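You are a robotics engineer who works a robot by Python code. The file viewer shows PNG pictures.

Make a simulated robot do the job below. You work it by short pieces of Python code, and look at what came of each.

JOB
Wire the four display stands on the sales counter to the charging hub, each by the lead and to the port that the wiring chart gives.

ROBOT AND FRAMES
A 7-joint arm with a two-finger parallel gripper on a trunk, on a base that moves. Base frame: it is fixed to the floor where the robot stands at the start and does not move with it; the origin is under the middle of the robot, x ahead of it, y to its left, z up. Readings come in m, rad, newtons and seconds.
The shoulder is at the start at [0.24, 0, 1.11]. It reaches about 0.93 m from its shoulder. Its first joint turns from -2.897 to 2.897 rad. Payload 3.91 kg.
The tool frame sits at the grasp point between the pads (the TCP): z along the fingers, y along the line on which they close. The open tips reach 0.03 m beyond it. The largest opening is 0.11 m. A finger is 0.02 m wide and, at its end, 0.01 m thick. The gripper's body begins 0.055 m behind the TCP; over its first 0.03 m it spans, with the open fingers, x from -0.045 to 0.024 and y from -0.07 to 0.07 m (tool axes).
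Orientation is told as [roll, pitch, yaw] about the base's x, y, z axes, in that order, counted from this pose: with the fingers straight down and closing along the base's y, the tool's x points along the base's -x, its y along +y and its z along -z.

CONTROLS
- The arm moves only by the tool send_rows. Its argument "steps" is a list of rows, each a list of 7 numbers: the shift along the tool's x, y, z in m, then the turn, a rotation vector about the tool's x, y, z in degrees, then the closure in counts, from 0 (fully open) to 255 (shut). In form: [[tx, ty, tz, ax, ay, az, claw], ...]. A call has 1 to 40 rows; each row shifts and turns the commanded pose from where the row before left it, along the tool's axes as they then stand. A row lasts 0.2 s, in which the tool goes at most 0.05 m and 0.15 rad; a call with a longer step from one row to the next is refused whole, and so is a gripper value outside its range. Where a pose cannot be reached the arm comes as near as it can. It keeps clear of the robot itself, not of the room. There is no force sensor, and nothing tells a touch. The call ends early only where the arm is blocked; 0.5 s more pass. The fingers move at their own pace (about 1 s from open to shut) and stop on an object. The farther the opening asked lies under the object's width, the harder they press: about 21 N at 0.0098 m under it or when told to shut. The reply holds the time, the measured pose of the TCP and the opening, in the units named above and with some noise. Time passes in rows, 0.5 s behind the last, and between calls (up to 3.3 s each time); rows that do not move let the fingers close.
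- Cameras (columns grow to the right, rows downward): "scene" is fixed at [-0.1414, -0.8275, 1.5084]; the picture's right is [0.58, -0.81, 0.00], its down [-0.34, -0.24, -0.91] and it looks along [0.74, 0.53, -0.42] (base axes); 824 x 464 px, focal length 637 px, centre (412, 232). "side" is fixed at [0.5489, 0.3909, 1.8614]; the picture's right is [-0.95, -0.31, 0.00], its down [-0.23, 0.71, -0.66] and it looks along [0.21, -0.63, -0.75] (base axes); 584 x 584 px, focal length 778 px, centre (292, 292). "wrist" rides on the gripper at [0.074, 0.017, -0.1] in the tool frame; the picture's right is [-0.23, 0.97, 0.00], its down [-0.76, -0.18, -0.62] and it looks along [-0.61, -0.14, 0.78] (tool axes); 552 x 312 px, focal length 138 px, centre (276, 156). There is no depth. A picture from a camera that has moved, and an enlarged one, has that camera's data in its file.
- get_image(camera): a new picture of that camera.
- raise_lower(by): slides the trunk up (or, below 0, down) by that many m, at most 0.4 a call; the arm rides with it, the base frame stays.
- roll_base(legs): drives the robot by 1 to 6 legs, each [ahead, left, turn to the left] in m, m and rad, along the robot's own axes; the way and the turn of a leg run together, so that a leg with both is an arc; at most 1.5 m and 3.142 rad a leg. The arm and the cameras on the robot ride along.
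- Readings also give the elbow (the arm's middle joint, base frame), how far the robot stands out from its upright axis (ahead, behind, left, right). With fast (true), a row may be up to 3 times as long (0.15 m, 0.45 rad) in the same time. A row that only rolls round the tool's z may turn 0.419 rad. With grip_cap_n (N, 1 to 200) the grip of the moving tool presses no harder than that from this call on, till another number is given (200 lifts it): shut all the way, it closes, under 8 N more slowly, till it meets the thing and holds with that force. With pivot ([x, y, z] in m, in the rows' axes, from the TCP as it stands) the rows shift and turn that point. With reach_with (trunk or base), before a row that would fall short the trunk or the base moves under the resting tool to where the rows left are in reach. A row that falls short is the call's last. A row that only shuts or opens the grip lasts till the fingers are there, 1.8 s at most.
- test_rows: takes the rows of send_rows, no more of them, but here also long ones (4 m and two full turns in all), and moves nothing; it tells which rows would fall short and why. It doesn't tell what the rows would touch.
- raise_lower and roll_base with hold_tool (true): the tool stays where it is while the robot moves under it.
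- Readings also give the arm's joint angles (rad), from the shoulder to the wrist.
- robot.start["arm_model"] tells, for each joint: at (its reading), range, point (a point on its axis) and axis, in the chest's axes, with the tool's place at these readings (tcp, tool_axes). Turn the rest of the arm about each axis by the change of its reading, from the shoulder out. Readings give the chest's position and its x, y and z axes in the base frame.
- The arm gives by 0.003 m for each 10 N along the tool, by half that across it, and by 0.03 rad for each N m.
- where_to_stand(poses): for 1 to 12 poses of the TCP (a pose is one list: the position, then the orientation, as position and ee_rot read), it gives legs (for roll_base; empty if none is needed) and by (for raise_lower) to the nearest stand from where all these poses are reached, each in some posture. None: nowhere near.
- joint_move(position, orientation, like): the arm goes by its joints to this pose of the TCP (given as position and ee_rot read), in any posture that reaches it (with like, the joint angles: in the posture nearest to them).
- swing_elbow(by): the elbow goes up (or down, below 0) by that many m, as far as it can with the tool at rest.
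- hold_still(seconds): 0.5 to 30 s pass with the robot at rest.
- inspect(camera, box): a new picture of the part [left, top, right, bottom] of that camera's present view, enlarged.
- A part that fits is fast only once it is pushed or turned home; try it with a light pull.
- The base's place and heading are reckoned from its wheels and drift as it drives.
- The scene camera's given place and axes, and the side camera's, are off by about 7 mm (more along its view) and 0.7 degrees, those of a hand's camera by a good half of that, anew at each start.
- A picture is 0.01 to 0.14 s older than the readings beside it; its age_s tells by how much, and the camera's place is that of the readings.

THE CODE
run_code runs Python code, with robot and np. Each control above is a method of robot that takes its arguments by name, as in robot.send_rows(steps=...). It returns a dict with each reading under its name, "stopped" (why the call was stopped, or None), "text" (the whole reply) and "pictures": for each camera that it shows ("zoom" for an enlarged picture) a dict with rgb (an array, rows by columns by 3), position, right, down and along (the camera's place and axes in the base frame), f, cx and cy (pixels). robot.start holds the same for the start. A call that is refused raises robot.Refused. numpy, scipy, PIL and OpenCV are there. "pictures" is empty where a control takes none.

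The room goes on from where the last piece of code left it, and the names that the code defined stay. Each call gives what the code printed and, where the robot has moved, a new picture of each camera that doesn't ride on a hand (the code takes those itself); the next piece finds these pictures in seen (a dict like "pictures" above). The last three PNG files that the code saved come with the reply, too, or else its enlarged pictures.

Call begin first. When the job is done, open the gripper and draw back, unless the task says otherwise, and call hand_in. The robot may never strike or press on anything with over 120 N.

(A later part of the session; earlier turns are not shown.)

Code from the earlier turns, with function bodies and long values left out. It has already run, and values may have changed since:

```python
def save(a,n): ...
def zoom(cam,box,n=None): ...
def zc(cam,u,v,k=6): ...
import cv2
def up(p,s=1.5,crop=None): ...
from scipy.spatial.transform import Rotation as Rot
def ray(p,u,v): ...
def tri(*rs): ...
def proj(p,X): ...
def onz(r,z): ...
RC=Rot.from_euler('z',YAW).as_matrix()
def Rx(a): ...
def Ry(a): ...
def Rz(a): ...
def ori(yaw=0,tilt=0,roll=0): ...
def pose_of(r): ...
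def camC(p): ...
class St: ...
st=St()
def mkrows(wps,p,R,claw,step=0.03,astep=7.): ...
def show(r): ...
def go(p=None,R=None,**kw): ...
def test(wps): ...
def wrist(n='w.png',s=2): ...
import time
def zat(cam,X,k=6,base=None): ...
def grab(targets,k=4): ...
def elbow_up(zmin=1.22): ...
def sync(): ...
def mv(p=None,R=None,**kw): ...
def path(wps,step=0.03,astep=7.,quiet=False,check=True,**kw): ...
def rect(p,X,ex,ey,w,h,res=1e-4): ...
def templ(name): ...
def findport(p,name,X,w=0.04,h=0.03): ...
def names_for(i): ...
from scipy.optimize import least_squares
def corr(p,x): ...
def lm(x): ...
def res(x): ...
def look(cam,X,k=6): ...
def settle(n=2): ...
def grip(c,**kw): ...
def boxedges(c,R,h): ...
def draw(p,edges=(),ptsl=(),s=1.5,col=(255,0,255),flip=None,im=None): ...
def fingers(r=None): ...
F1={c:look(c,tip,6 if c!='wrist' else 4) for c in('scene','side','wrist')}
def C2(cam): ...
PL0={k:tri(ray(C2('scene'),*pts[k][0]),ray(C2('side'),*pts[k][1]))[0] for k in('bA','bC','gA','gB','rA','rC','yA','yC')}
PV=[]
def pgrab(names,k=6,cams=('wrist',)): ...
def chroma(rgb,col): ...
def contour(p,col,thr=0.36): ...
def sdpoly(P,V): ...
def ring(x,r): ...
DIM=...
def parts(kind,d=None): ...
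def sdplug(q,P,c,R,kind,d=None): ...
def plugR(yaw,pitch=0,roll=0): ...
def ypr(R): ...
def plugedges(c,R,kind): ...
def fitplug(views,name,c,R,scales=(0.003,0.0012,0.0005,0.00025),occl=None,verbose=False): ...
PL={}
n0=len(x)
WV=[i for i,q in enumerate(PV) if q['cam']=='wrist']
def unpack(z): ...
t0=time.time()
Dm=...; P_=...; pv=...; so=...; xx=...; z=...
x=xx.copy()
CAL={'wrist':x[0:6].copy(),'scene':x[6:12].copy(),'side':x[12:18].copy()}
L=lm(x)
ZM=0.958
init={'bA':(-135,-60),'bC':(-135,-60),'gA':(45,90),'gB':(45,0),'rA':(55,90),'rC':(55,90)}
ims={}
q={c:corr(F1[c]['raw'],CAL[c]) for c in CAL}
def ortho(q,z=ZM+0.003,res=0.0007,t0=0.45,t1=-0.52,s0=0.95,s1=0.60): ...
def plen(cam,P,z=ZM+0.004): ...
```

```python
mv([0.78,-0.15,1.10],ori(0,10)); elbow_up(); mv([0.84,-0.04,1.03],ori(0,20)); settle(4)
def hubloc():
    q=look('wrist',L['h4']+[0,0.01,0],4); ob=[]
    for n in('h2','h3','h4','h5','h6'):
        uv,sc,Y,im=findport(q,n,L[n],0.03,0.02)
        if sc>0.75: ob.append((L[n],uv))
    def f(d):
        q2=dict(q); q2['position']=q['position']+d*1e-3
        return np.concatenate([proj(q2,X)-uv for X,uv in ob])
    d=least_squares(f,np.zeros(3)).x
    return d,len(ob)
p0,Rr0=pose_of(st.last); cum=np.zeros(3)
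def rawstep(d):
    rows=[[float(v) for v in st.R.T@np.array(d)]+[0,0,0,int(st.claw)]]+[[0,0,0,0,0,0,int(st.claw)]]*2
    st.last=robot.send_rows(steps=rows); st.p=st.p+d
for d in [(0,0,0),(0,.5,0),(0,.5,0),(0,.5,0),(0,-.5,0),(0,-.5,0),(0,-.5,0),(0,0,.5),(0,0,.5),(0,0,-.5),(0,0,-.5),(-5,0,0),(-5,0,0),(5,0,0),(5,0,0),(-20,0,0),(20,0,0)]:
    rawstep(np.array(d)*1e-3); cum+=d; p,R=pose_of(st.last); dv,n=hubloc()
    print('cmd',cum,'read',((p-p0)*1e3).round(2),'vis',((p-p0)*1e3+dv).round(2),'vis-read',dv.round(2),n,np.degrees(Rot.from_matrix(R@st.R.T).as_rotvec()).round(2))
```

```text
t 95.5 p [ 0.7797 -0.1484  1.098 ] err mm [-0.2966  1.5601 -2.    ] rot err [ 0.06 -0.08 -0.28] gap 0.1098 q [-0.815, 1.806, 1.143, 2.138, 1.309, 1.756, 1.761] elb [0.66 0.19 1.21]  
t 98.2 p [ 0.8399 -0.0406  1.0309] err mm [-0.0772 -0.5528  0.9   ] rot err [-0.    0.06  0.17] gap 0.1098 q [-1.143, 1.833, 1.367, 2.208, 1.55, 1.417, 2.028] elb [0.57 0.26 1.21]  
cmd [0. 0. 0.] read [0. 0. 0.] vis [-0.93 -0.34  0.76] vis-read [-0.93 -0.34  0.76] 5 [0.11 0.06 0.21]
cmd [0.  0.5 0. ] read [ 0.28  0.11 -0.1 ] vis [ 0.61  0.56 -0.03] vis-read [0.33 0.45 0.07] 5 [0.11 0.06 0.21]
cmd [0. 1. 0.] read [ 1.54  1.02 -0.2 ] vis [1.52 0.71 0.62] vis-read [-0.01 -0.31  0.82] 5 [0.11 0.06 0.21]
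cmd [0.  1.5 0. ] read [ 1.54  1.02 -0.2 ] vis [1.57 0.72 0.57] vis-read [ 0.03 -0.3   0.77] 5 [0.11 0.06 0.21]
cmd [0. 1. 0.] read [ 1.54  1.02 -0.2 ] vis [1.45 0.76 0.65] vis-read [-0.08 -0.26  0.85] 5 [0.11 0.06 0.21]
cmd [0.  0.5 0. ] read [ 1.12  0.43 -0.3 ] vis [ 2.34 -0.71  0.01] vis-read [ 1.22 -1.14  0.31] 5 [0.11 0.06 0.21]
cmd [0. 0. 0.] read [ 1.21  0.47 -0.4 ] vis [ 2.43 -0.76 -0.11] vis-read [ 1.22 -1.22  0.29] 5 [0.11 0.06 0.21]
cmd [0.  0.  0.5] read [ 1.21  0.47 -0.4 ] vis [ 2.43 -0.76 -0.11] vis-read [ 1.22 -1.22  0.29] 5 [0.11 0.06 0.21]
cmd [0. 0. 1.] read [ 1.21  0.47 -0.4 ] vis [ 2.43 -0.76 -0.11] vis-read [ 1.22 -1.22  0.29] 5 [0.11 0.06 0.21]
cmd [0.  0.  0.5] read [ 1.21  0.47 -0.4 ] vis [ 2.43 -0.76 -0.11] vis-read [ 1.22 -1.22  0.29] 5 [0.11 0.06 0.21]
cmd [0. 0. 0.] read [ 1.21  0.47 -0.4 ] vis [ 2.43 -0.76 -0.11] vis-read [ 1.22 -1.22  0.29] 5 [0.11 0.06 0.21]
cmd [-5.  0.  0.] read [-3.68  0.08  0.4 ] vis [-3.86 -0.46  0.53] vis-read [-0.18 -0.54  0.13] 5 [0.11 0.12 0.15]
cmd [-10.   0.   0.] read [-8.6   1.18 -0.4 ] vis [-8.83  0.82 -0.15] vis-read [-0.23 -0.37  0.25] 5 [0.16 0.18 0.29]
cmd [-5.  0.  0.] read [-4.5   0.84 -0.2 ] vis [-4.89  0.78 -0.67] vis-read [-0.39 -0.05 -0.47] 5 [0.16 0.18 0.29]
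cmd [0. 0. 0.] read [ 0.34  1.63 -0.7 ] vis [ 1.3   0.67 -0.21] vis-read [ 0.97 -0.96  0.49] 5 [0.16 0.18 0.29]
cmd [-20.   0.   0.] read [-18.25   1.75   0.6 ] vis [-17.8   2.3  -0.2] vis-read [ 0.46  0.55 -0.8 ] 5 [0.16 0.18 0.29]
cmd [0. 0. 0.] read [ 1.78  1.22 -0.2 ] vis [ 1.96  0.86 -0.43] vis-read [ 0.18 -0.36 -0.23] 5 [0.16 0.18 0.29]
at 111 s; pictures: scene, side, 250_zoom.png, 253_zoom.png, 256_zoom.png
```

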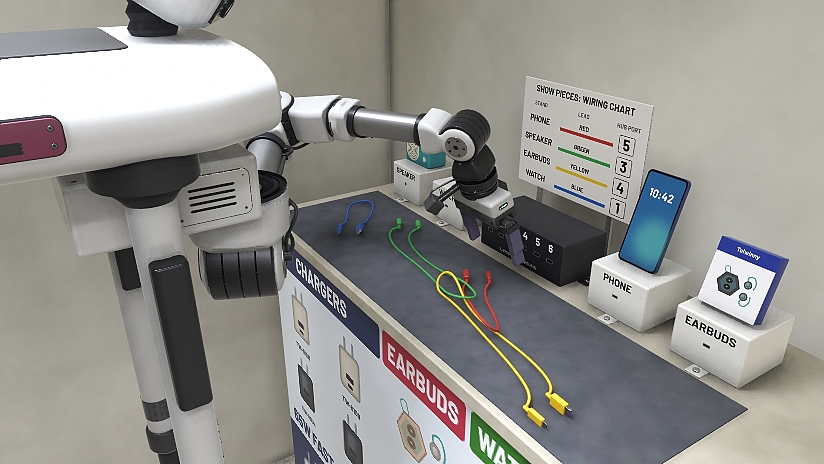

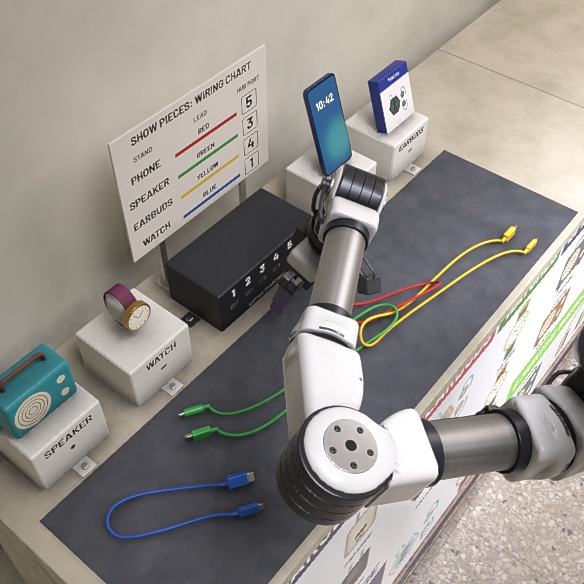

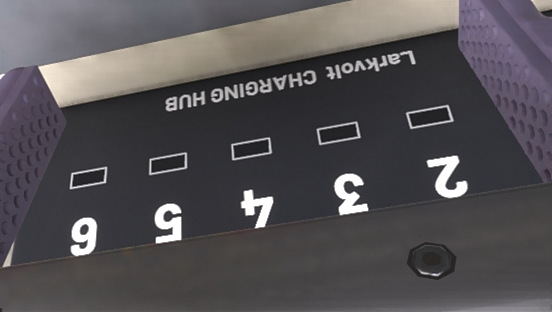

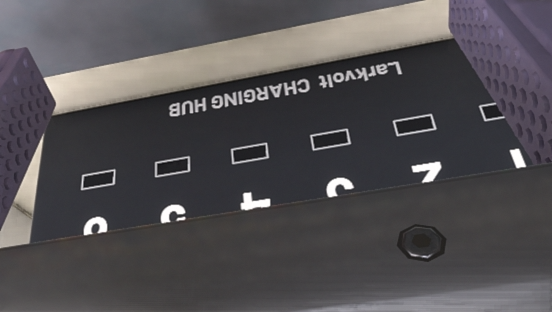

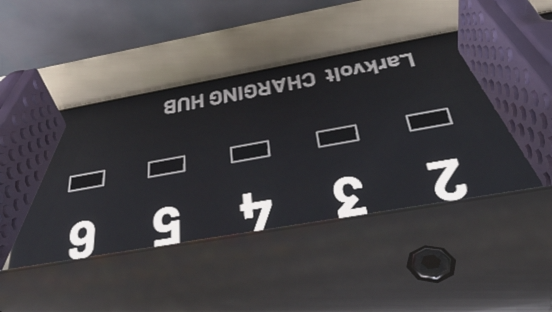

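```python
def Mcam(q): return np.stack([q['right'],q['down'],q['along']],1)
Mfix=None
def hubloc2():
    global Mfix
    q=look('wrist',L['h4']+[0,0.01,0],4); ob=[]
    for n in('h2','h3','h4','h5','h6'):
        uv,sc,Y,im=findport(q,n,L[n],0.03,0.02)
        if sc>0.75: ob.append((L[n],uv))
    def f(d):
        q2=dict(q); q2['position']=q['position']+d*1e-3
        return np.concatenate([proj(q2,X)-uv for X,uv in ob])
    d=least_squares(f,np.zeros(3)).x
    if Mfix is None: Mfix=Mcam(q)
    return -(Mfix@Mcam(q).T@(L['h4']-q['position']-d*1e-3))*1e3, q['position']*1e3
p0,Rr0=pose_of(st.last); cum=np.zeros(3); v0,c0=hubloc2()
for d in [(0,0,0),(0,1,0),(0,1,0),(0,1,0),(0,-1,0),(0,-1,0),(0,-1,0),(0,0,1),(0,0,1),(0,0,1),(0,0,-1),(0,0,-1),(0,0,-1),(-10,0,0),(5,0,0),(5,0,0),(-20,0,0),(20,0,0),(-20,0,0),(20,0,0),(0,0,0)]:
    rawstep(np.array(d)*1e-3); cum+=d; p,R=pose_of(st.last); v,c=hubloc2()
    print('cmd',cum,'read',((p-p0)*1e3).round(2),'cam',(c-c0).round(2),'vis',(v-v0).round(2),st.last['joint angles'],st.last['chest position'])
save(np.zeros((8,8,3)),'a.png')
```

```text
cmd [0. 0. 0.] read [ 0.13 -0.06 -0.2 ] cam [ 0.13 -0.06 -0.2 ] vis [ 0.   -0.12 -0.08] [-1.145, 1.827, 1.358, 2.201, 1.548, 1.426, 2.035] [0.2661, -0.1456, 1.1082]
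cmd [0. 1. 0.] read [ 0.03  0.76 -0.6 ] cam [ 0.54  0.52 -1.  ] vis [ 0.58  0.76 -0.12] [-1.147, 1.827, 1.358, 2.199, 1.548, 1.426, 2.039] [0.266, -0.1456, 1.1082]
cmd [0. 2. 0.] read [-1.04  1.85  0.1 ] cam [ 0.35  1.31 -1.  ] vis [ 0.34  2.04 -0.06] [-1.15, 1.827, 1.358, 2.201, 1.548, 1.426, 2.042] [0.2661, -0.1456, 1.1082]
cmd [0. 3. 0.] read [-0.48  2.92  0.7 ] cam [ 0.03  2.15 -1.2 ] vis [ 0.17  2.84 -0.12] [-1.152, 1.826, 1.358, 2.201, 1.548, 1.426, 2.044] [0.266, -0.1456, 1.1082]
cmd [0. 2. 0.] read [-0.06  2.66  0.4 ] cam [ 0.11  1.65 -1.2 ] vis [ 0.57  1.59 -0.14] [-1.148, 1.827, 1.358, 2.201, 1.548, 1.426, 2.04] [0.266, -0.1455, 1.1082]
cmd [0. 1. 0.] read [ 0.42  1.13 -0.5 ] cam [ 0.48  0.4  -0.9 ] vis [ 0.01  0.77 -0.12] [-1.147, 1.827, 1.358, 2.203, 1.548, 1.426, 2.037] [0.2661, -0.1456, 1.1082]
cmd [0. 0. 0.] read [ 0.02 -1.17 -0.2 ] cam [ 0.28 -2.14 -0.6 ] vis [ 0.33 -1.29 -0.07] [-1.141, 1.829, 1.36, 2.201, 1.548, 1.426, 2.033] [0.266, -0.1456, 1.1082]
cmd [0. 0. 1.] read [0.34 0.24 1.  ] cam [-0.05 -1.84  0.7 ] vis [-0.13 -1.06  1.17] [-1.143, 1.831, 1.356, 2.201, 1.545, 1.428, 2.033] [0.2661, -0.1456, 1.1082]
cmd [0. 0. 2.] read [-1.18  0.29  1.8 ] cam [ 0.18 -1.32  1.5 ] vis [-0.02 -1.05  2.11] [-1.143, 1.831, 1.353, 2.199, 1.543, 1.429, 2.035] [0.266, -0.1456, 1.1082]
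cmd [0. 0. 3.] read [-1.09  0.33  1.8 ] cam [ 0.18 -1.32  1.5 ] vis [-0.06 -1.04  2.15] [-1.143, 1.831, 1.353, 2.199, 1.543, 1.429, 2.035] [0.266, -0.1456, 1.1082]
cmd [0. 0. 2.] read [-1.77 -0.15  1.6 ] cam [-2.54 -2.05 -0.2 ] vis [-1.38 -1.29  1.13] [-1.145, 1.831, 1.354, 2.204, 1.545, 1.428, 2.032] [0.266, -0.1455, 1.1082]
cmd [0. 0. 1.] read [-1.63 -1.06  0.  ] cam [-0.66 -1.65 -0.9 ] vis [-1.38 -1.25  0.1 ] [-1.145, 1.829, 1.356, 2.206, 1.548, 1.428, 2.03] [0.2661, -0.1456, 1.1082]
cmd [0. 0. 0.] read [-0.68 -1.01 -0.3 ] cam [-1.49 -1.97 -0.6 ] vis [-0.66 -1.14  0.08] [-1.143, 1.829, 1.358, 2.204, 1.546, 1.426, 2.032] [0.266, -0.1456, 1.1082]
cmd [-10.   0.   0.] read [-11.59  -0.5    0.2 ] cam [-11.52  -1.55  -0.9 ] vis [-10.94  -1.16   0.03] [-1.162, 1.831, 1.346, 2.236, 1.541, 1.428, 2.018] [0.266, -0.1455, 1.1082]
cmd [-5.  0.  0.] read [-6.35 -1.59 -0.2 ] cam [-6.28 -2.09 -1.09] vis [-5.39 -1.74  0.09] [-1.15, 1.831, 1.353, 2.218, 1.545, 1.428, 2.023] [0.266, -0.1456, 1.1082]
cmd [0. 0. 0.] read [-1.25 -0.37 -0.2 ] cam [-0.12 -1.66 -2.3 ] vis [-0.33 -1.17 -0.64] [-1.143, 1.829, 1.36, 2.203, 1.548, 1.426, 2.032] [0.266, -0.1456, 1.1082]
cmd [-20.   0.   0.] read [-21.16  -0.44  -1.1 ] cam [-19.64  -0.5    0.2 ] vis [-19.95  -0.2    0.42] [-1.182, 1.833, 1.333, 2.264, 1.536, 1.429, 2.005] [0.2663, -0.1457, 1.1082]
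cmd [0. 0. 0.] read [-2.32 -1.75  1.4 ] cam [-0.01 -2.48  0.3 ] vis [-0.91 -1.99  1.56] [-1.141, 1.834, 1.356, 2.201, 1.543, 1.426, 2.03] [0.2658, -0.1454, 1.1083]
cmd [-20.   0.   0.] read [-19.66  -1.26  -1.1 ] cam [-19.74  -2.46  -2.09] vis [-19.38  -1.51  -0.77] [-1.178, 1.833, 1.339, 2.264, 1.538, 1.428, 2.002] [0.2662, -0.1457, 1.1082]
cmd [0. 0. 0.] read [-1.26  0.48  1.6 ] cam [-0.63 -0.89  1.2 ] vis [-0.37 -0.14  1.18] [-1.147, 1.833, 1.358, 2.201, 1.543, 1.424, 2.037] [0.2658, -0.1455, 1.1083]
cmd [0. 0. 0.] read [-1.16  0.52  1.4 ] cam [-0.59 -0.99  0.9 ] vis [-0.27 -0.22  1.04] [-1.147, 1.833, 1.356, 2.201, 1.543, 1.424, 2.035] [0.2661, -0.1456, 1.1082]
at 126 s; pictures: scene, side, a.png
```

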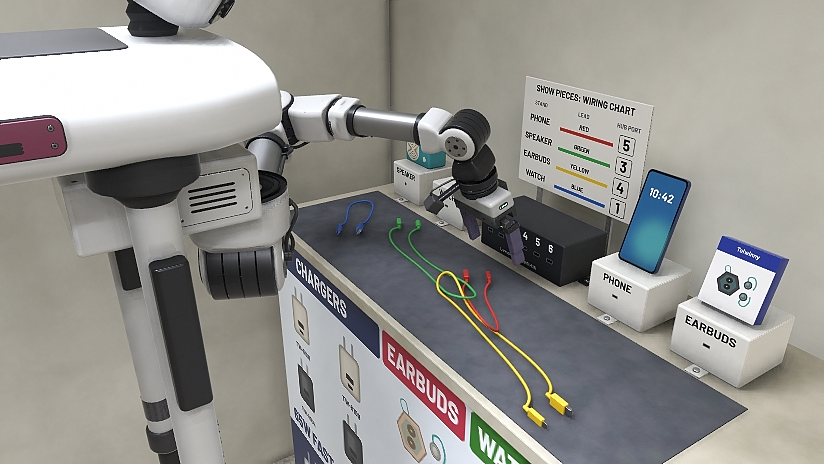

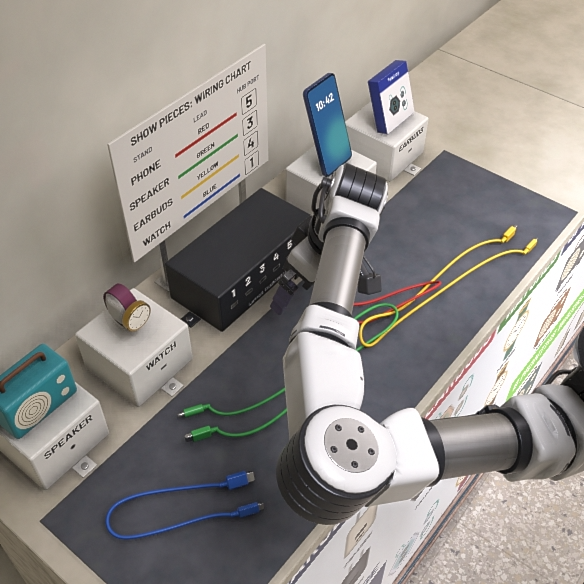

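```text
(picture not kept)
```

```python
AM=robot.start['arm_model']; QA=np.array(AM['at']); QR=np.array(AM['range'])
def fk(q,r=None):
    r=r or st.last; Rm=np.eye(3); t=np.zeros(3); P=[]
    for i in range(7):
        a=np.array(AM['axis'][i]); a=a/np.linalg.norm(a); pt=np.array(AM['point'][i]); P.append(Rm@pt+t)
        Ri=Rot.from_rotvec(a*(q[i]-QA[i])).as_matrix(); t=t+Rm@(pt-Ri@pt); Rm=Rm@Ri
    ch=np.array(r['chest position']); A=np.array(r['chest axes']).T
    f=lambda v: RC.T@(ch+A@v)
    return f(Rm@AM['tcp']+t), RC.T@A@Rm@np.array(AM['tool_axes']).T, [f(v) for v in P]
p,R,P=fk(st.last['joint angles']); print(p,pose_of(st.last)[0],np.degrees(Rot.from_matrix(R@pose_of(st.last)[1].T).as_rotvec()),P[3],RC.T@st.last['elbow'],P[1])
def ik(p,R,q0,ez=1.22):
    def f(q):
        p1,R1,P=fk(q); return np.r_[(p1-p)*100,Rot.from_matrix(R1@R.T).as_rotvec()*30,(P[3][2]-ez)*1]
    so=least_squares(f,np.clip(q0,QR[:,0]+1e-3,QR[:,1]-1e-3),bounds=(QR[:,0],QR[:,1])); return so.x,np.abs(so.fun[:6]).max(),fk(so.x)[2][3]
for n in('spk','wat','h1','ear'):
    for tilt in (10,20,30):
        R=ori(0,tilt); p=L[n]-[0.018,0,0]-R@[0,0,0.024]
        for ez in (1.12,1.24): print(n,tilt,*ik(p,R,np.array(st.last['joint angles']),ez))
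```

```text
[ 0.8416 -0.0396  1.0326] [ 0.8405 -0.0386  1.0323] [-0.0675  0.024   0.015 ] [0.5732 0.2618 1.2088] [0.572  0.2641 1.2066] [ 0.4007 -0.0398  1.1082]
spk 10 [-1.4182  1.6445  1.3669  1.4713  1.5711  1.5954  3.002 ] 2.57021331214342 [0.488  0.3096 1.1419]
spk 10 [-1.4183  1.645   1.3675  1.4713  1.5705  1.5949  3.002 ] 2.57014616782288 [0.488  0.3096 1.142 ]
spk 20 [-1.5206  1.6379  1.3811  1.5827  1.571   1.4065  3.002 ] 2.1805693111172926 [0.452 0.317 1.139]
spk 20 [-1.5208  1.6386  1.3818  1.5827  1.5704  1.4058  3.002 ] 2.1804357762898086 [0.4519 0.3169 1.1392]
spk 30 [-1.6232  1.6405  1.4197  1.6866  1.571   1.1891  3.002 ] 1.8567541866954007 [0.4154 0.3204 1.1386]
spk 30 [-1.6233  1.6415  1.4206  1.6866  1.5702  1.1881  3.002 ] 1.8565648149678726 [0.4154 0.3203 1.1389]
wat 10 [-1.3231  1.5759  1.2857  1.7409  1.5877  1.6909  2.7332] 2.688488876753025e-11 [0.5205 0.3013 1.12  ]
wat 10 [-1.3719  1.9482  1.5978  1.7407  1.2626  1.3195  2.7875] 2.220446049250313e-14 [0.5003 0.282  1.24  ]
wat 20 [-1.4324  1.5782  1.3092  1.8764  1.6335  1.5021  2.703 ] 2.4980018054066022e-14 [0.4828 0.3123 1.12  ]
wat 20 [-1.4804  1.946   1.5758  1.8763  1.3499  1.1324  2.7331] 2.912121169737782e-14 [0.4648 0.2909 1.24  ]
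wat 30 [-1.5398  1.5819  1.3485  1.999   1.7028  1.2994  2.6654] 2.220446049250313e-14 [0.4449 0.319  1.12  ]
wat 30 [-1.5793  1.9464  1.5796  1.9989  1.4665  0.9329  2.6598] 2.4443634607271556e-14 [0.4319 0.2956 1.24  ]
h1 10 [-1.1236  1.5751  1.2767  1.9145  1.5915  1.7226  2.3659] 1.1796119636642288e-14 [0.5856 0.2708 1.12  ]
h1 10 [-1.1861  1.9416  1.5303  1.9144  1.3247  1.3533  2.4075] 2.914335439641036e-14 [0.558  0.2581 1.24  ]
h1 20 [-1.2141  1.5767  1.2935  2.0534  1.6947  1.5778  2.3212] 1.4648506642899357e-11 [0.557  0.2862 1.12  ]
h1 20 [-1.2772  1.9393  1.5071  2.0533  1.4699  1.2099  2.3169] 6.075099944343455e-13 [0.5302 0.2712 1.24  ]
h1 30 [-1.3036  1.5799  1.328   2.1825  1.8255  1.4277  2.2611] 5.0127149470720036e-12 [0.5275 0.2988 1.12  ]
h1 30 [-1.3594  1.9394  1.5088  2.1824  1.6547  1.0691  2.1968] 4.674029540570089e-14 [0.5042 0.2808 1.24  ]
ear 10 [0.0326 1.575  1.2752 1.3755 1.8033 1.827  1.7927] 3.3306690738754696e-14 [ 0.7595 -0.0839  1.12  ]
ear 10 [0.0108 1.9634 1.7553 1.3752 1.3191 1.4379 1.7965] 1.4405233711595837e-12 [ 0.7355 -0.0769  1.24  ]
ear 20 [-0.0008  1.5787  1.3149  1.5193  1.9337  1.7921  1.7119] 1.1102230246251565e-13 [ 0.7607 -0.0723  1.12  ]
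ear 20 [-0.0213  1.9601  1.7208  1.5191  1.5217  1.4147  1.6526] 2.5449934754439747e-12 [ 0.7365 -0.0663  1.24  ]
ear 30 [-0.0236  1.5834  1.3647  1.6433  2.0775  1.7723  1.6317] 2.7755575615628914e-14 [ 0.7613 -0.0645  1.12  ]
ear 30 [-0.0346  1.9599  1.7189  1.6432  1.7184  1.4152  1.5113] 1.6626645192596282e-12 [ 0.7368 -0.0618  1.24  ]
at 126 s; pictures: none, as the robot has not moved
```

```python
st.R=ori(0,20); st.p=pose_of(st.last)[0]
def reach(p,R,ez=1.22,q0=None):
    q,e,el=ik(p,R,np.array(st.last['joint angles']) if q0 is None else q0,ez); print('q',q.round(2),'err',round(e,3),'elb',el.round(2)); return q
c=PL['bA'][0]
for yaw in (57,90,130,180):
    for roll in (-48,0,30,48):
        R=ori(yaw,0,roll); print(yaw,roll,end=' '); reach(c-R@[0,0,0.03],R,q0=np.array([-1.5,1.9,1.4,2,1.3,1.5,2.7-np.radians(yaw)]))
```

```text
57 -48 q [-2.15  1.9   1.72  2.1   0.57  0.74  2.71] err 0.0 elb [0.24 0.26 1.22]
57 0 q [-1.76  1.88  1.51  2.02  1.26  1.49  1.89] err 0.0 elb [0.37 0.3  1.22]
57 30 q [-1.42  1.89  1.65  1.87  1.37  1.92  1.74] err 0.0 elb [0.49 0.29 1.22]
57 48 q [-1.2   2.01  1.91  1.77  1.31  2.01  1.73] err 0.0 elb [0.55 0.26 1.25]
90 -48 q [-2.28  1.89  1.64  2.41  1.56  0.46  1.36] err 0.0 elb [0.2  0.24 1.22]
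90 0 q [-1.76  1.88  1.51  2.02  1.26  1.49  1.32] err 0.0 elb [0.37 0.3  1.22]
90 30 q [-1.41  1.9   1.71  1.69  1.14  1.91  1.33] err 0.0 elb [0.49 0.29 1.22]
90 48 q [-1.16  2.01  2.06  1.49  0.96  2.01  1.46] err 0.0 elb [0.56 0.25 1.25]
130 -48 q [-2.02  1.88  1.59  2.57  2.27  1.13  0.04] err 0.785 elb [0.28 0.28 1.22]
130 0 q [-1.76  1.88  1.51  2.02  1.26  1.49  0.62] err 0.0 elb [0.37 0.3  1.22]
130 30 q [-1.5   1.9   1.74  1.59  0.89  1.79  0.83] err 0.0 elb [0.46 0.3  1.22]
130 48 q [-1.31  1.93  2.01  1.34  0.65  1.97  0.98] err 0.0 elb [0.52 0.28 1.22]
180 -48 q [-1.49  1.9   1.66  2.34  1.96  1.91 -0.8 ] err 0.0 elb [0.46 0.3  1.22]
180 0 q [-1.76  1.88  1.51  2.02  1.26  1.49 -0.26] err 0.0 elb [0.37 0.3  1.22]
180 30 q [-1.75  1.9   1.7   1.73  0.74  1.46  0.14] err 0.0 elb [0.37 0.3  1.22]
180 48 q [-1.67  1.92  1.9   1.55  0.39  1.54  0.38] err 0.0 elb [0.4  0.3  1.22]
at 126 s; pictures: none, as the robot has not moved
```

```python
def cnt(g): return int(round(255*(1-g/0.11)))
def clear(p,R,g):
    fin=min((p+R@[a,s*(g/2+0.01),0.03])[2] for a in(-.01,.01) for s in(-1,1))
    body=min((p+R@[a,s*max(0.06,g/2+0.02),-0.055])[2] for a in(-.045,.024) for s in(-1,1))
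    cam=(p+R@[0.08,0.017,-0.105])[2]-0.025
    return ((np.array([fin,body,cam])-ZM)*1e3).round(1)
def goto(p=None,R=None,n=2,**kw):
    "move on the commanded pose, settle, then re-base my copy of it if it has drifted"
    p=st.p if p is None else p; R=st.R if R is None else R
    return seq([(p,R)],n,**kw)
def seq(wps,n=2,**kw):
    p,R=st.p,st.R
    for w in wps:
        p=p if w[0] is None else np.array(w[0],float); R=R if w[1] is None else w[1]
    return path(list(wps)+[(p,R)]*n,**kw)
def trim(tol=0.0012):
    "if the reading is off the aim, shift the aim by most of that"
    p,R=pose_of(st.last); e=st.p-p; er=Rot.from_matrix(st.R@R.T).as_rotvec()
    if np.linalg.norm(e)>tol or np.linalg.norm(er)>0.006:
        tp,tR=st.p.copy(),st.R.copy(); st.p=tp-0.7*e; st.R=Rot.from_rotvec(-0.7*er).as_matrix()@tR; goto(tp,tR)
def views3(X,k=6,cams=('wrist','scene','side')): return [look(c,X,k if c!='wrist' else min(k,5)) for c in cams]
def sheet(vs,E=(),n='a.png',X=None,half=230,s=1.5):
    ims=[]
    for q in vs:
        ss=s*1.5 if q['cam']=='wrist' else s
        im=draw(q,E,s=ss,flip=False); im=cv2.copyMakeBorder(im,half*2,half*2,half*2,half*2,cv2.BORDER_CONSTANT)
        u,v=(proj(q,X)*ss if X is not None else np.array(q['rgb'].shape[1::-1])*ss/2).astype(int)+half*2
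        u=int(np.clip(u,half,im.shape[1]-half)); v=int(np.clip(v,half,im.shape[0]-half))
        im=im[v-half:v+half,u-half:u+half]
        ims.append(im[::-1,::-1] if q['cam']=='wrist' else im)
    im=np.hstack(ims)
    if n: save(im,n)
    return im
c=PL['bA'][0]; R=ori(57,0,29); pg=c-R@[0,0,0.032]
print(clear(pg,R,0.018))
seq([([0.80,0.0,1.07],ori(10,10)),([0.75,0.2,1.07],ori(57,0))]); elbow_up()
grip(cnt(0.018)); goto(pg-R[:,2]*0.025,R); trim()
vs=views3(c); sheet(vs,fingers()+plugedges(*PL['bA'],'A'),X=c+[0,0,0.008])
```

```text
[  1.9  56.3 112.4]
t 128.9 p [0.7511 0.2017 1.0681] err mm [ 1.1194  1.7207 -1.9   ] rot err [-0.09 -0.14 -0.16] gap 0.1098 q [-1.637, 1.843, 1.3, 1.976, 1.211, 1.698, 1.756] elb [0.41 0.31 1.21]  
gap 0.0187
t 132.4 p [0.7498 0.2282 1.0162] err mm [-0.7965 -1.2125 -0.9978] rot err [-0.19 -0.09  0.12] gap 0.0187 q [-1.391, 1.983, 1.667, 1.845, 1.283, 1.873, 1.756] elb [0.49 0.28 1.25]  
t 133.1 p [0.75   0.2296 1.0162] err mm [-0.5751  0.159  -0.9978] rot err [-0.16 -0.04  0.07] gap 0.0187 q [-1.389, 1.981, 1.669, 1.843, 1.285, 1.873, 1.759] elb [0.49 0.28 1.25]
at 133 s; pictures: scene, side, a.png
```

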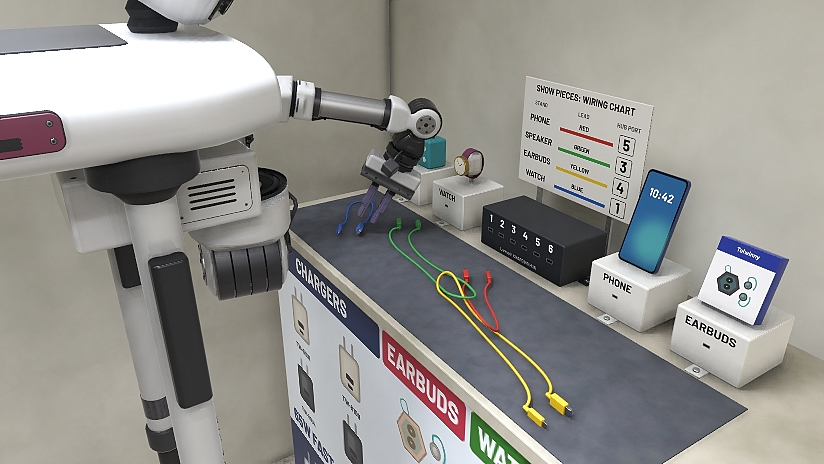

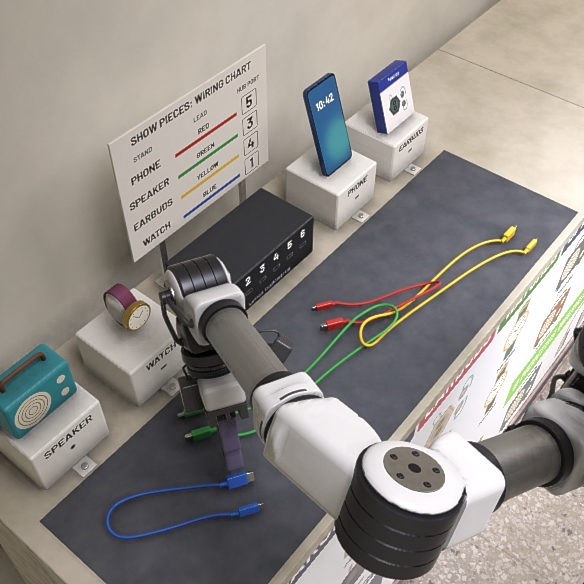

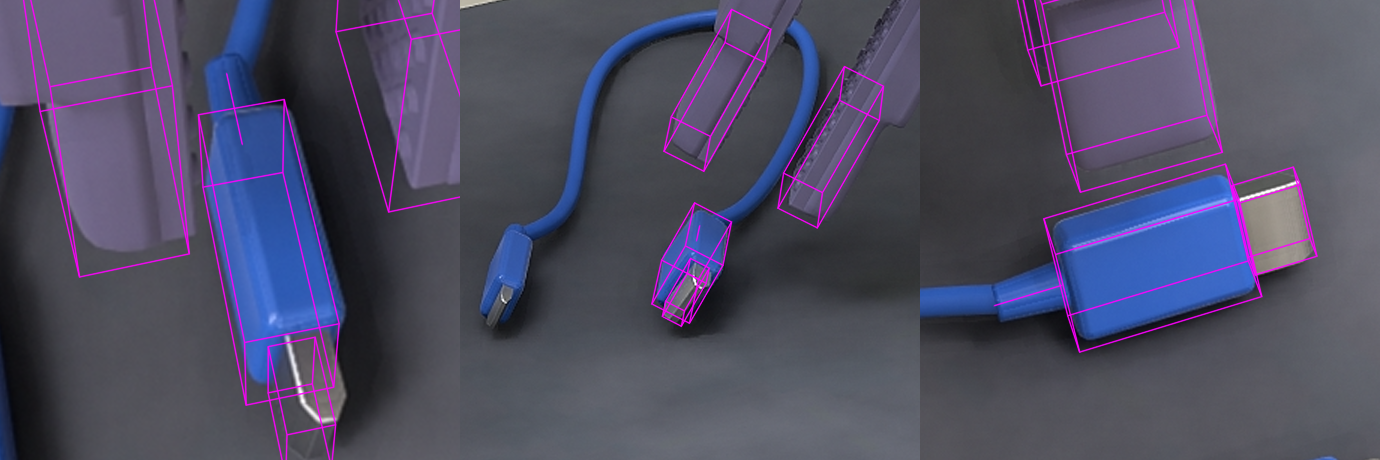

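```python
goto(pg+R[:,2]*0.001,R,step=0.01)
grip(255)
v1=views3(c); im1=sheet(v1,fingers(),None,X=c+[0,0,0.008])
goto(st.p+[0,0,0.04],step=0.01)
v2=views3(c+[0,0,0.03],3); im2=sheet(v2,(),None,X=c+[0,0,0.03])
save(np.vstack([im1,im2]),'a.png')
```

```text
t 134.2 p [0.7419 0.2358 0.9948] err mm [ 1.9214 -0.4954  0.3423] rot err [-0.16 -0.04  0.07] gap 0.0187 q [-1.417, 1.955, 1.696, 1.876, 1.321, 1.841, 1.754] elb [0.49 0.29 1.25]  
gap 0.0079
t 136.3 p [0.7407 0.235  1.0345] err mm [ 0.6297 -1.3149  0.0423] rot err [-0.23 -0.14  0.07] gap 0.0079 q [-1.429, 1.984, 1.614, 1.848, 1.281, 1.916, 1.778] elb [0.48 0.28 1.25]
at 136 s; pictures: scene, side, a.png
```

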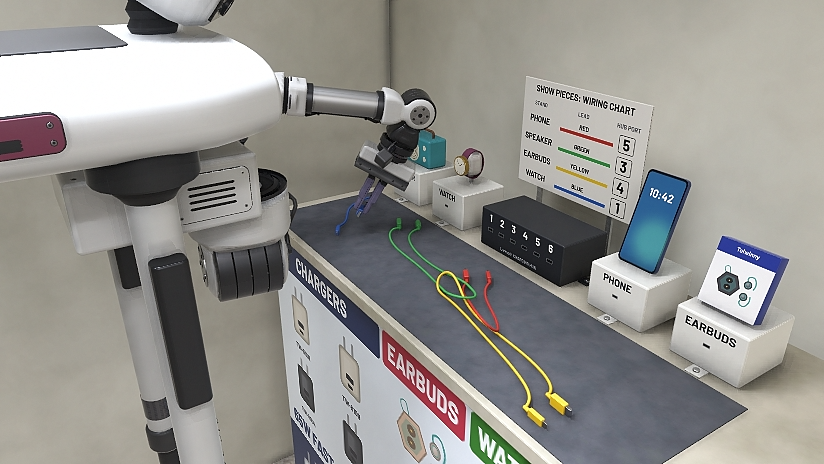

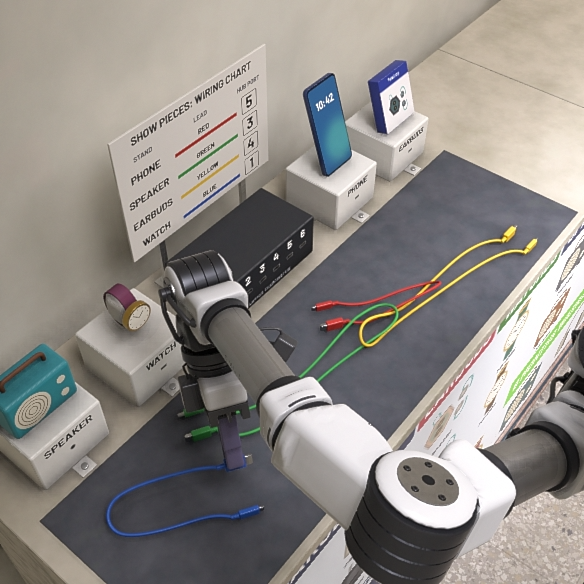

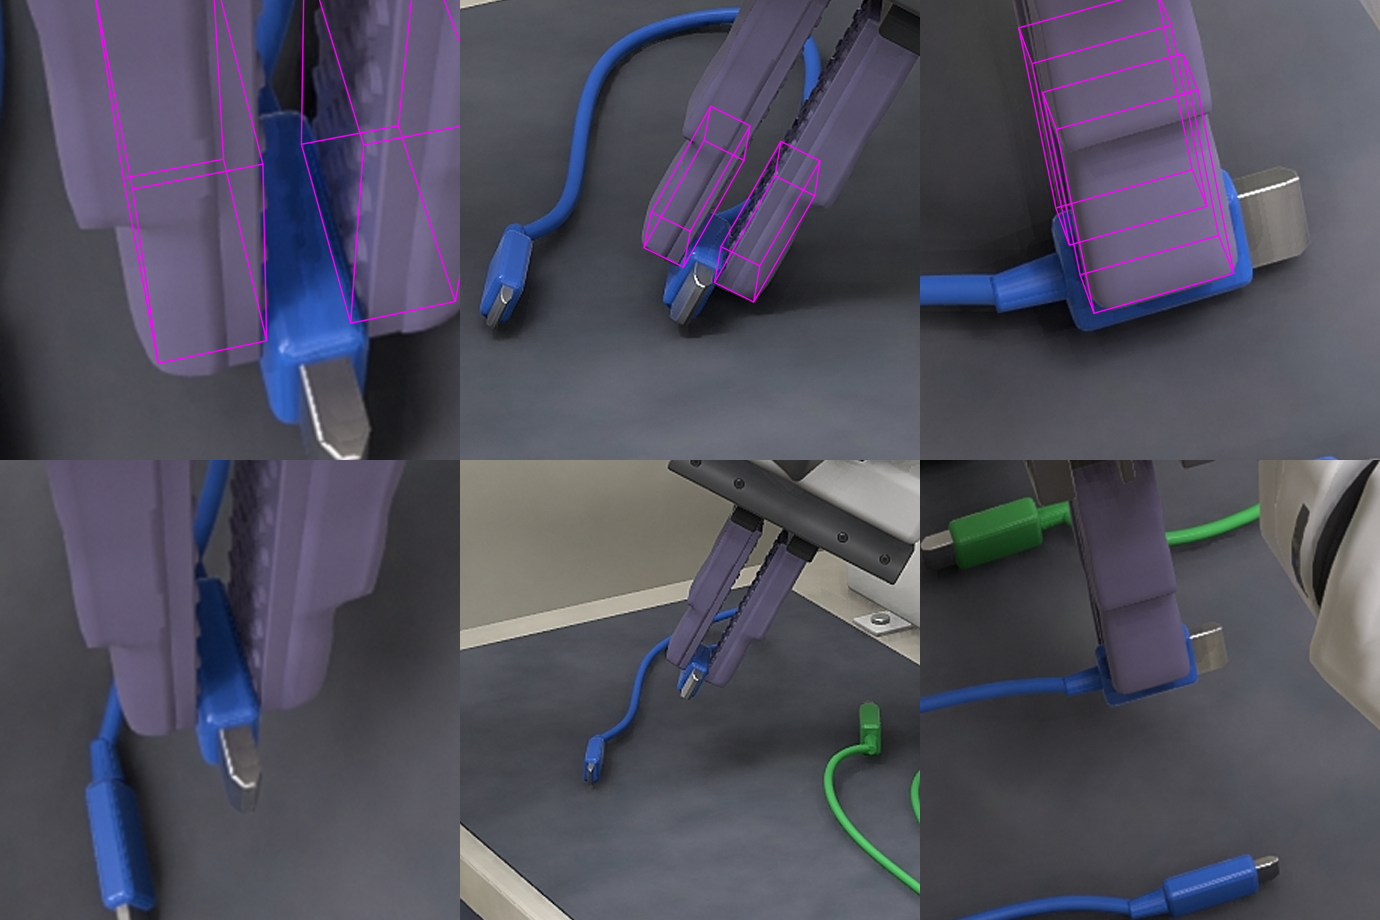

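```python
def aim(c,R,h): return np.asarray(c)-R@np.asarray(h)
hold=np.array([0,0,0.031])
R=ori(120,0,29)
seq([(aim([0.735,0.28,1.0],R,hold),R)],astep=4)
def over(X,k=3,n='a.png',half=330):
    vs=[look(c,X,k) for c in('scene','side')]; return sheet(vs,(),n,X=X,half=half)
im=over([0.73,0.3,0.97]); w=wrist()
```

```text
t 140.0 p [0.7484 0.288  1.026 ] err mm [ 0.3761  0.5025 -1.1132] rot err [-0.13  0.11  0.21] gap 0.0079 q [-1.442, 1.927, 1.726, 1.461, 0.949, 1.909, 1.047] elb [0.48 0.29 1.23]
at 140 s; pictures: scene, side, a.png, w.png
```

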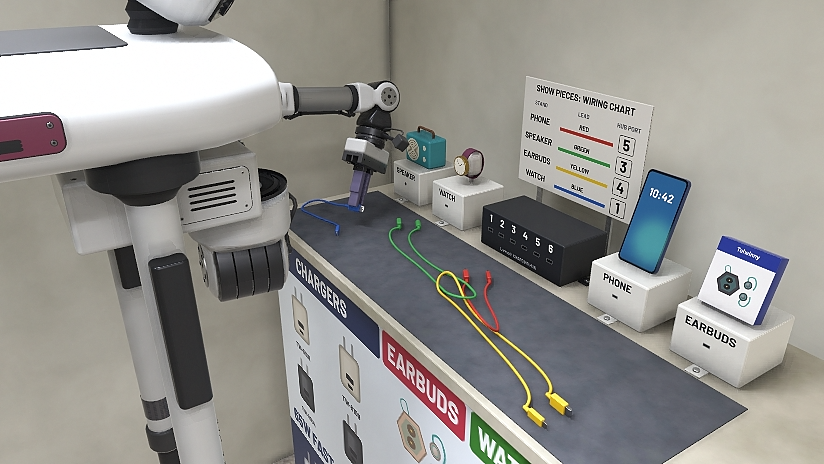

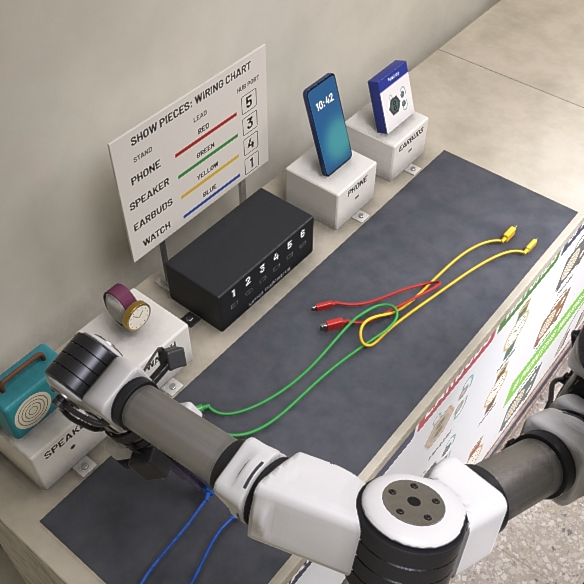

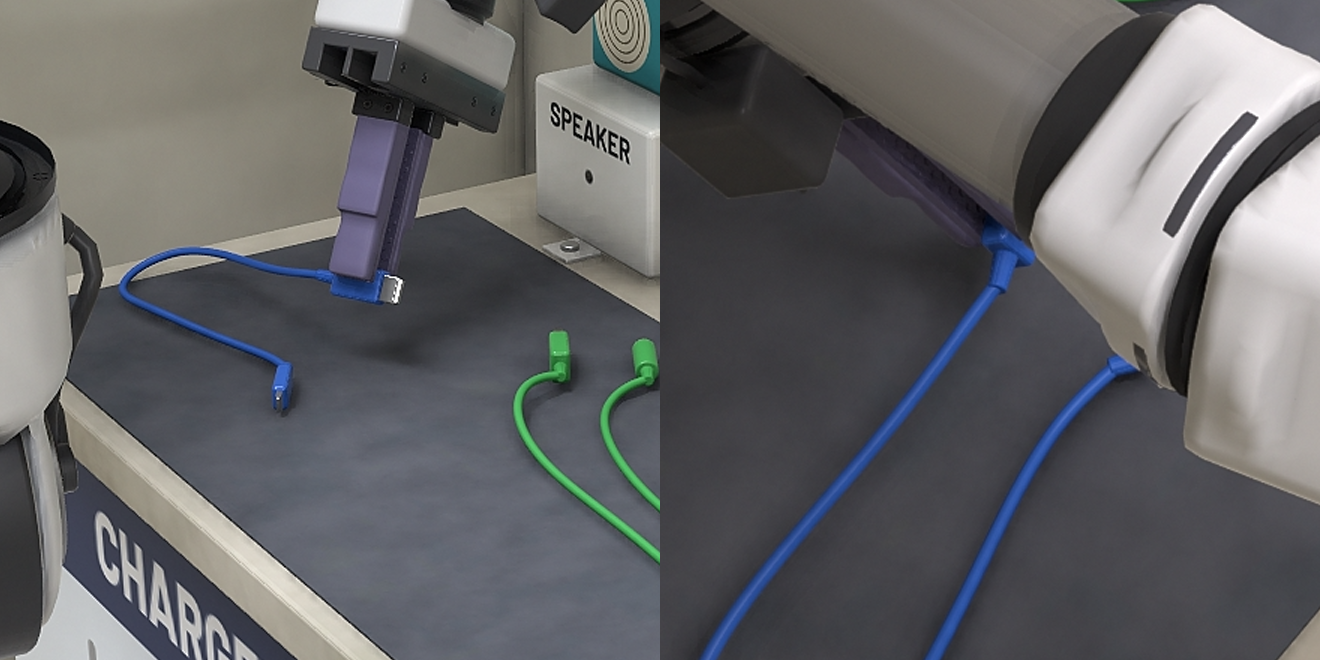

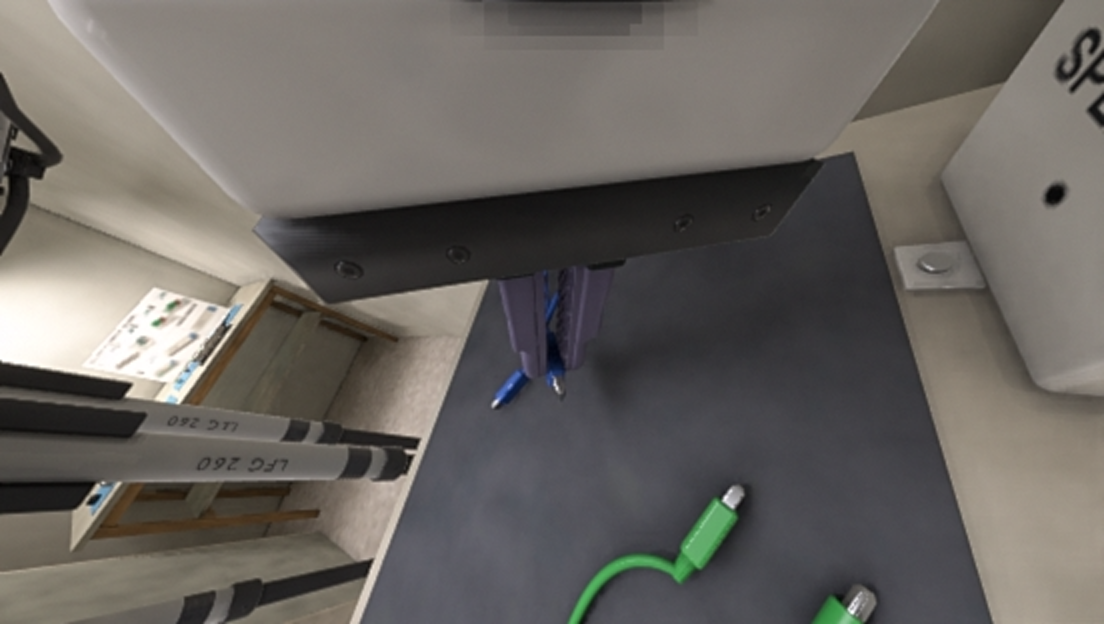

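```python
R=ori(180,0,29)
seq([(aim([0.76,0.30,0.995],R,hold),R)],astep=4)
R=ori(180,0,47); p=aim([0.76,0.30,0.974],R,hold); print(clear(p,R,0.009))
seq([(p,R)],astep=4,step=0.01); trim()
im=over([0.73,0.29,0.97],4)
vs=views3([0.76,0.30,0.97]); sheet(vs,fingers(),'b.png',X=[0.76,0.30,0.974])
```

```text
t 143.7 p [0.7592 0.3148 1.0208] err mm [-0.818  -0.2376 -1.3132] rot err [0.07 0.11 0.2 ] gap 0.0079 q [-1.618, 1.929, 1.745, 1.449, 0.7, 1.574, 0.251] elb [0.42 0.3  1.23]  
[ 6.1 30.8 96.2]
t 145.2 p [0.7602 0.3221 0.9933] err mm [ 0.2385 -0.6139 -1.8419] rot err [-0.1  -0.06  0.08] gap 0.0079 q [-1.564, 1.751, 1.759, 1.246, 0.565, 1.742, 0.33] elb [0.44 0.32 1.17]  
t 145.9 p [0.759  0.3225 0.9948] err mm [-1.0183 -0.1339 -0.3419] rot err [-0.1  -0.06  0.2 ] gap 0.0079 q [-1.567, 1.752, 1.759, 1.248, 0.565, 1.742, 0.33] elb [0.44 0.32 1.17]
at 146 s; pictures: scene, side, a.png, b.png
```

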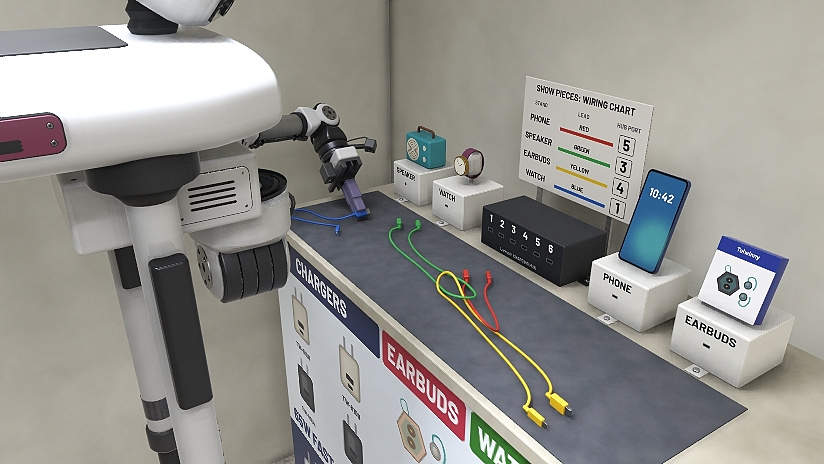

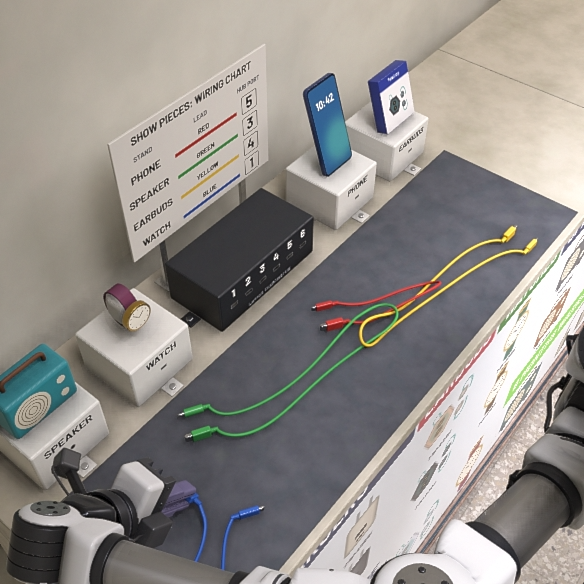

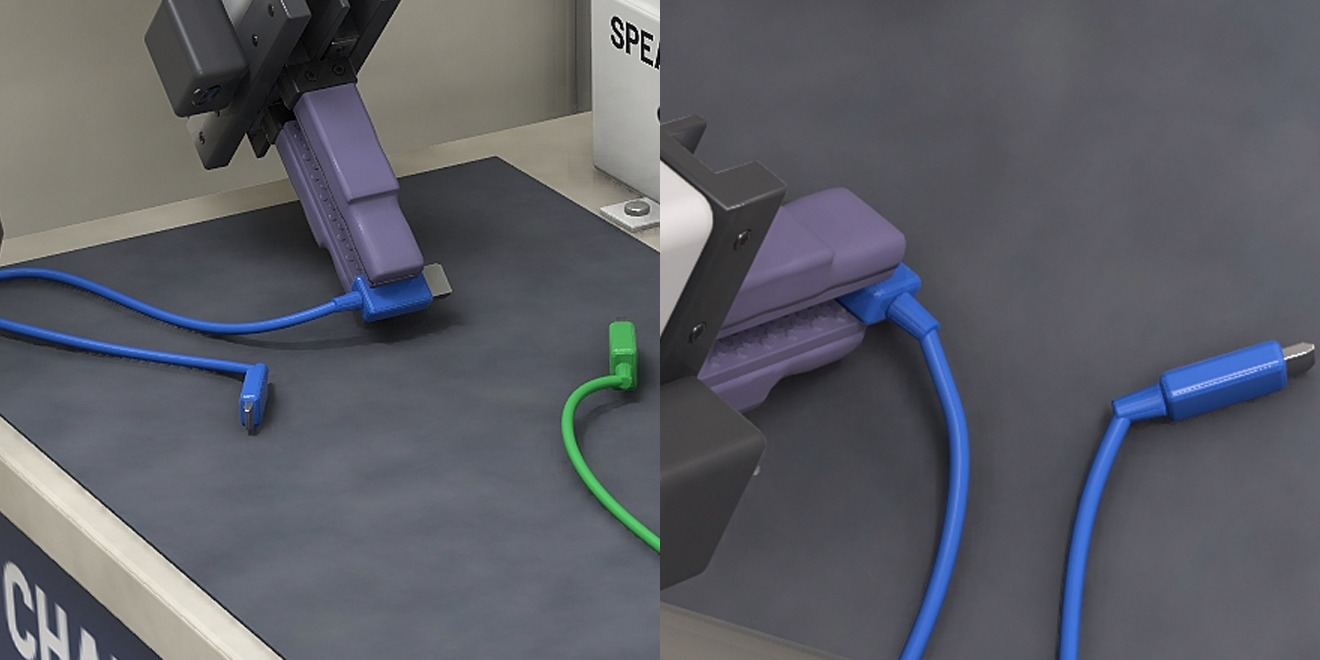

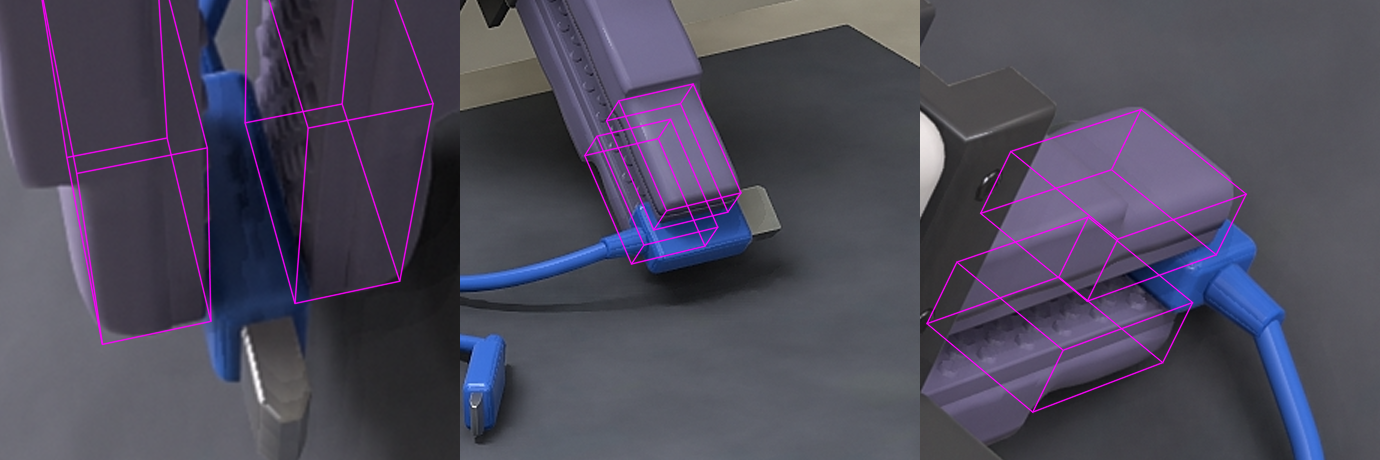

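```python
goto(st.p+[0.01,0,-0.003])
X=np.array([0.77,0.30,0.965]); ims=[]
grip(cnt(0.014)); ims.append(sheet(views3(X),(),None,X=X))
goto(st.p+[0,0.008,0.002],step=0.003); ims.append(sheet(views3(X),(),None,X=X))
goto(st.p+[0,0.015,0.012],step=0.005); robot.hold_still(seconds=1.); ims.append(sheet(views3(X),(),None,X=X))
save(np.vstack(ims),'a.png')
```

```text
t 146.7 p [0.7714 0.3215 0.9916] err mm [ 1.3745 -1.1432 -0.5419] rot err [-0.1  -0.06  0.08] gap 0.0079 q [-1.536, 1.744, 1.761, 1.216, 0.569, 1.744, 0.328] elb [0.45 0.31 1.16]  
gap 0.0138
t 148.5 p [0.7694 0.3315 0.995 ] err mm [-0.6368  0.7989  0.8581] rot err [-0.1  -0.06  0.2 ] gap 0.0138 q [-1.524, 1.74, 1.761, 1.173, 0.572, 1.77, 0.344] elb [0.45 0.31 1.16]  
t 149.8 p [0.7695 0.3456 1.0045] err mm [-0.4977 -0.1075 -1.6419] rot err [-0.1  -0.06  0.2 ] gap 0.0138 q [-1.503, 1.745, 1.756, 1.1, 0.572, 1.822, 0.363] elb [0.46 0.31 1.16]
at 151 s; pictures: scene, side, a.png
```

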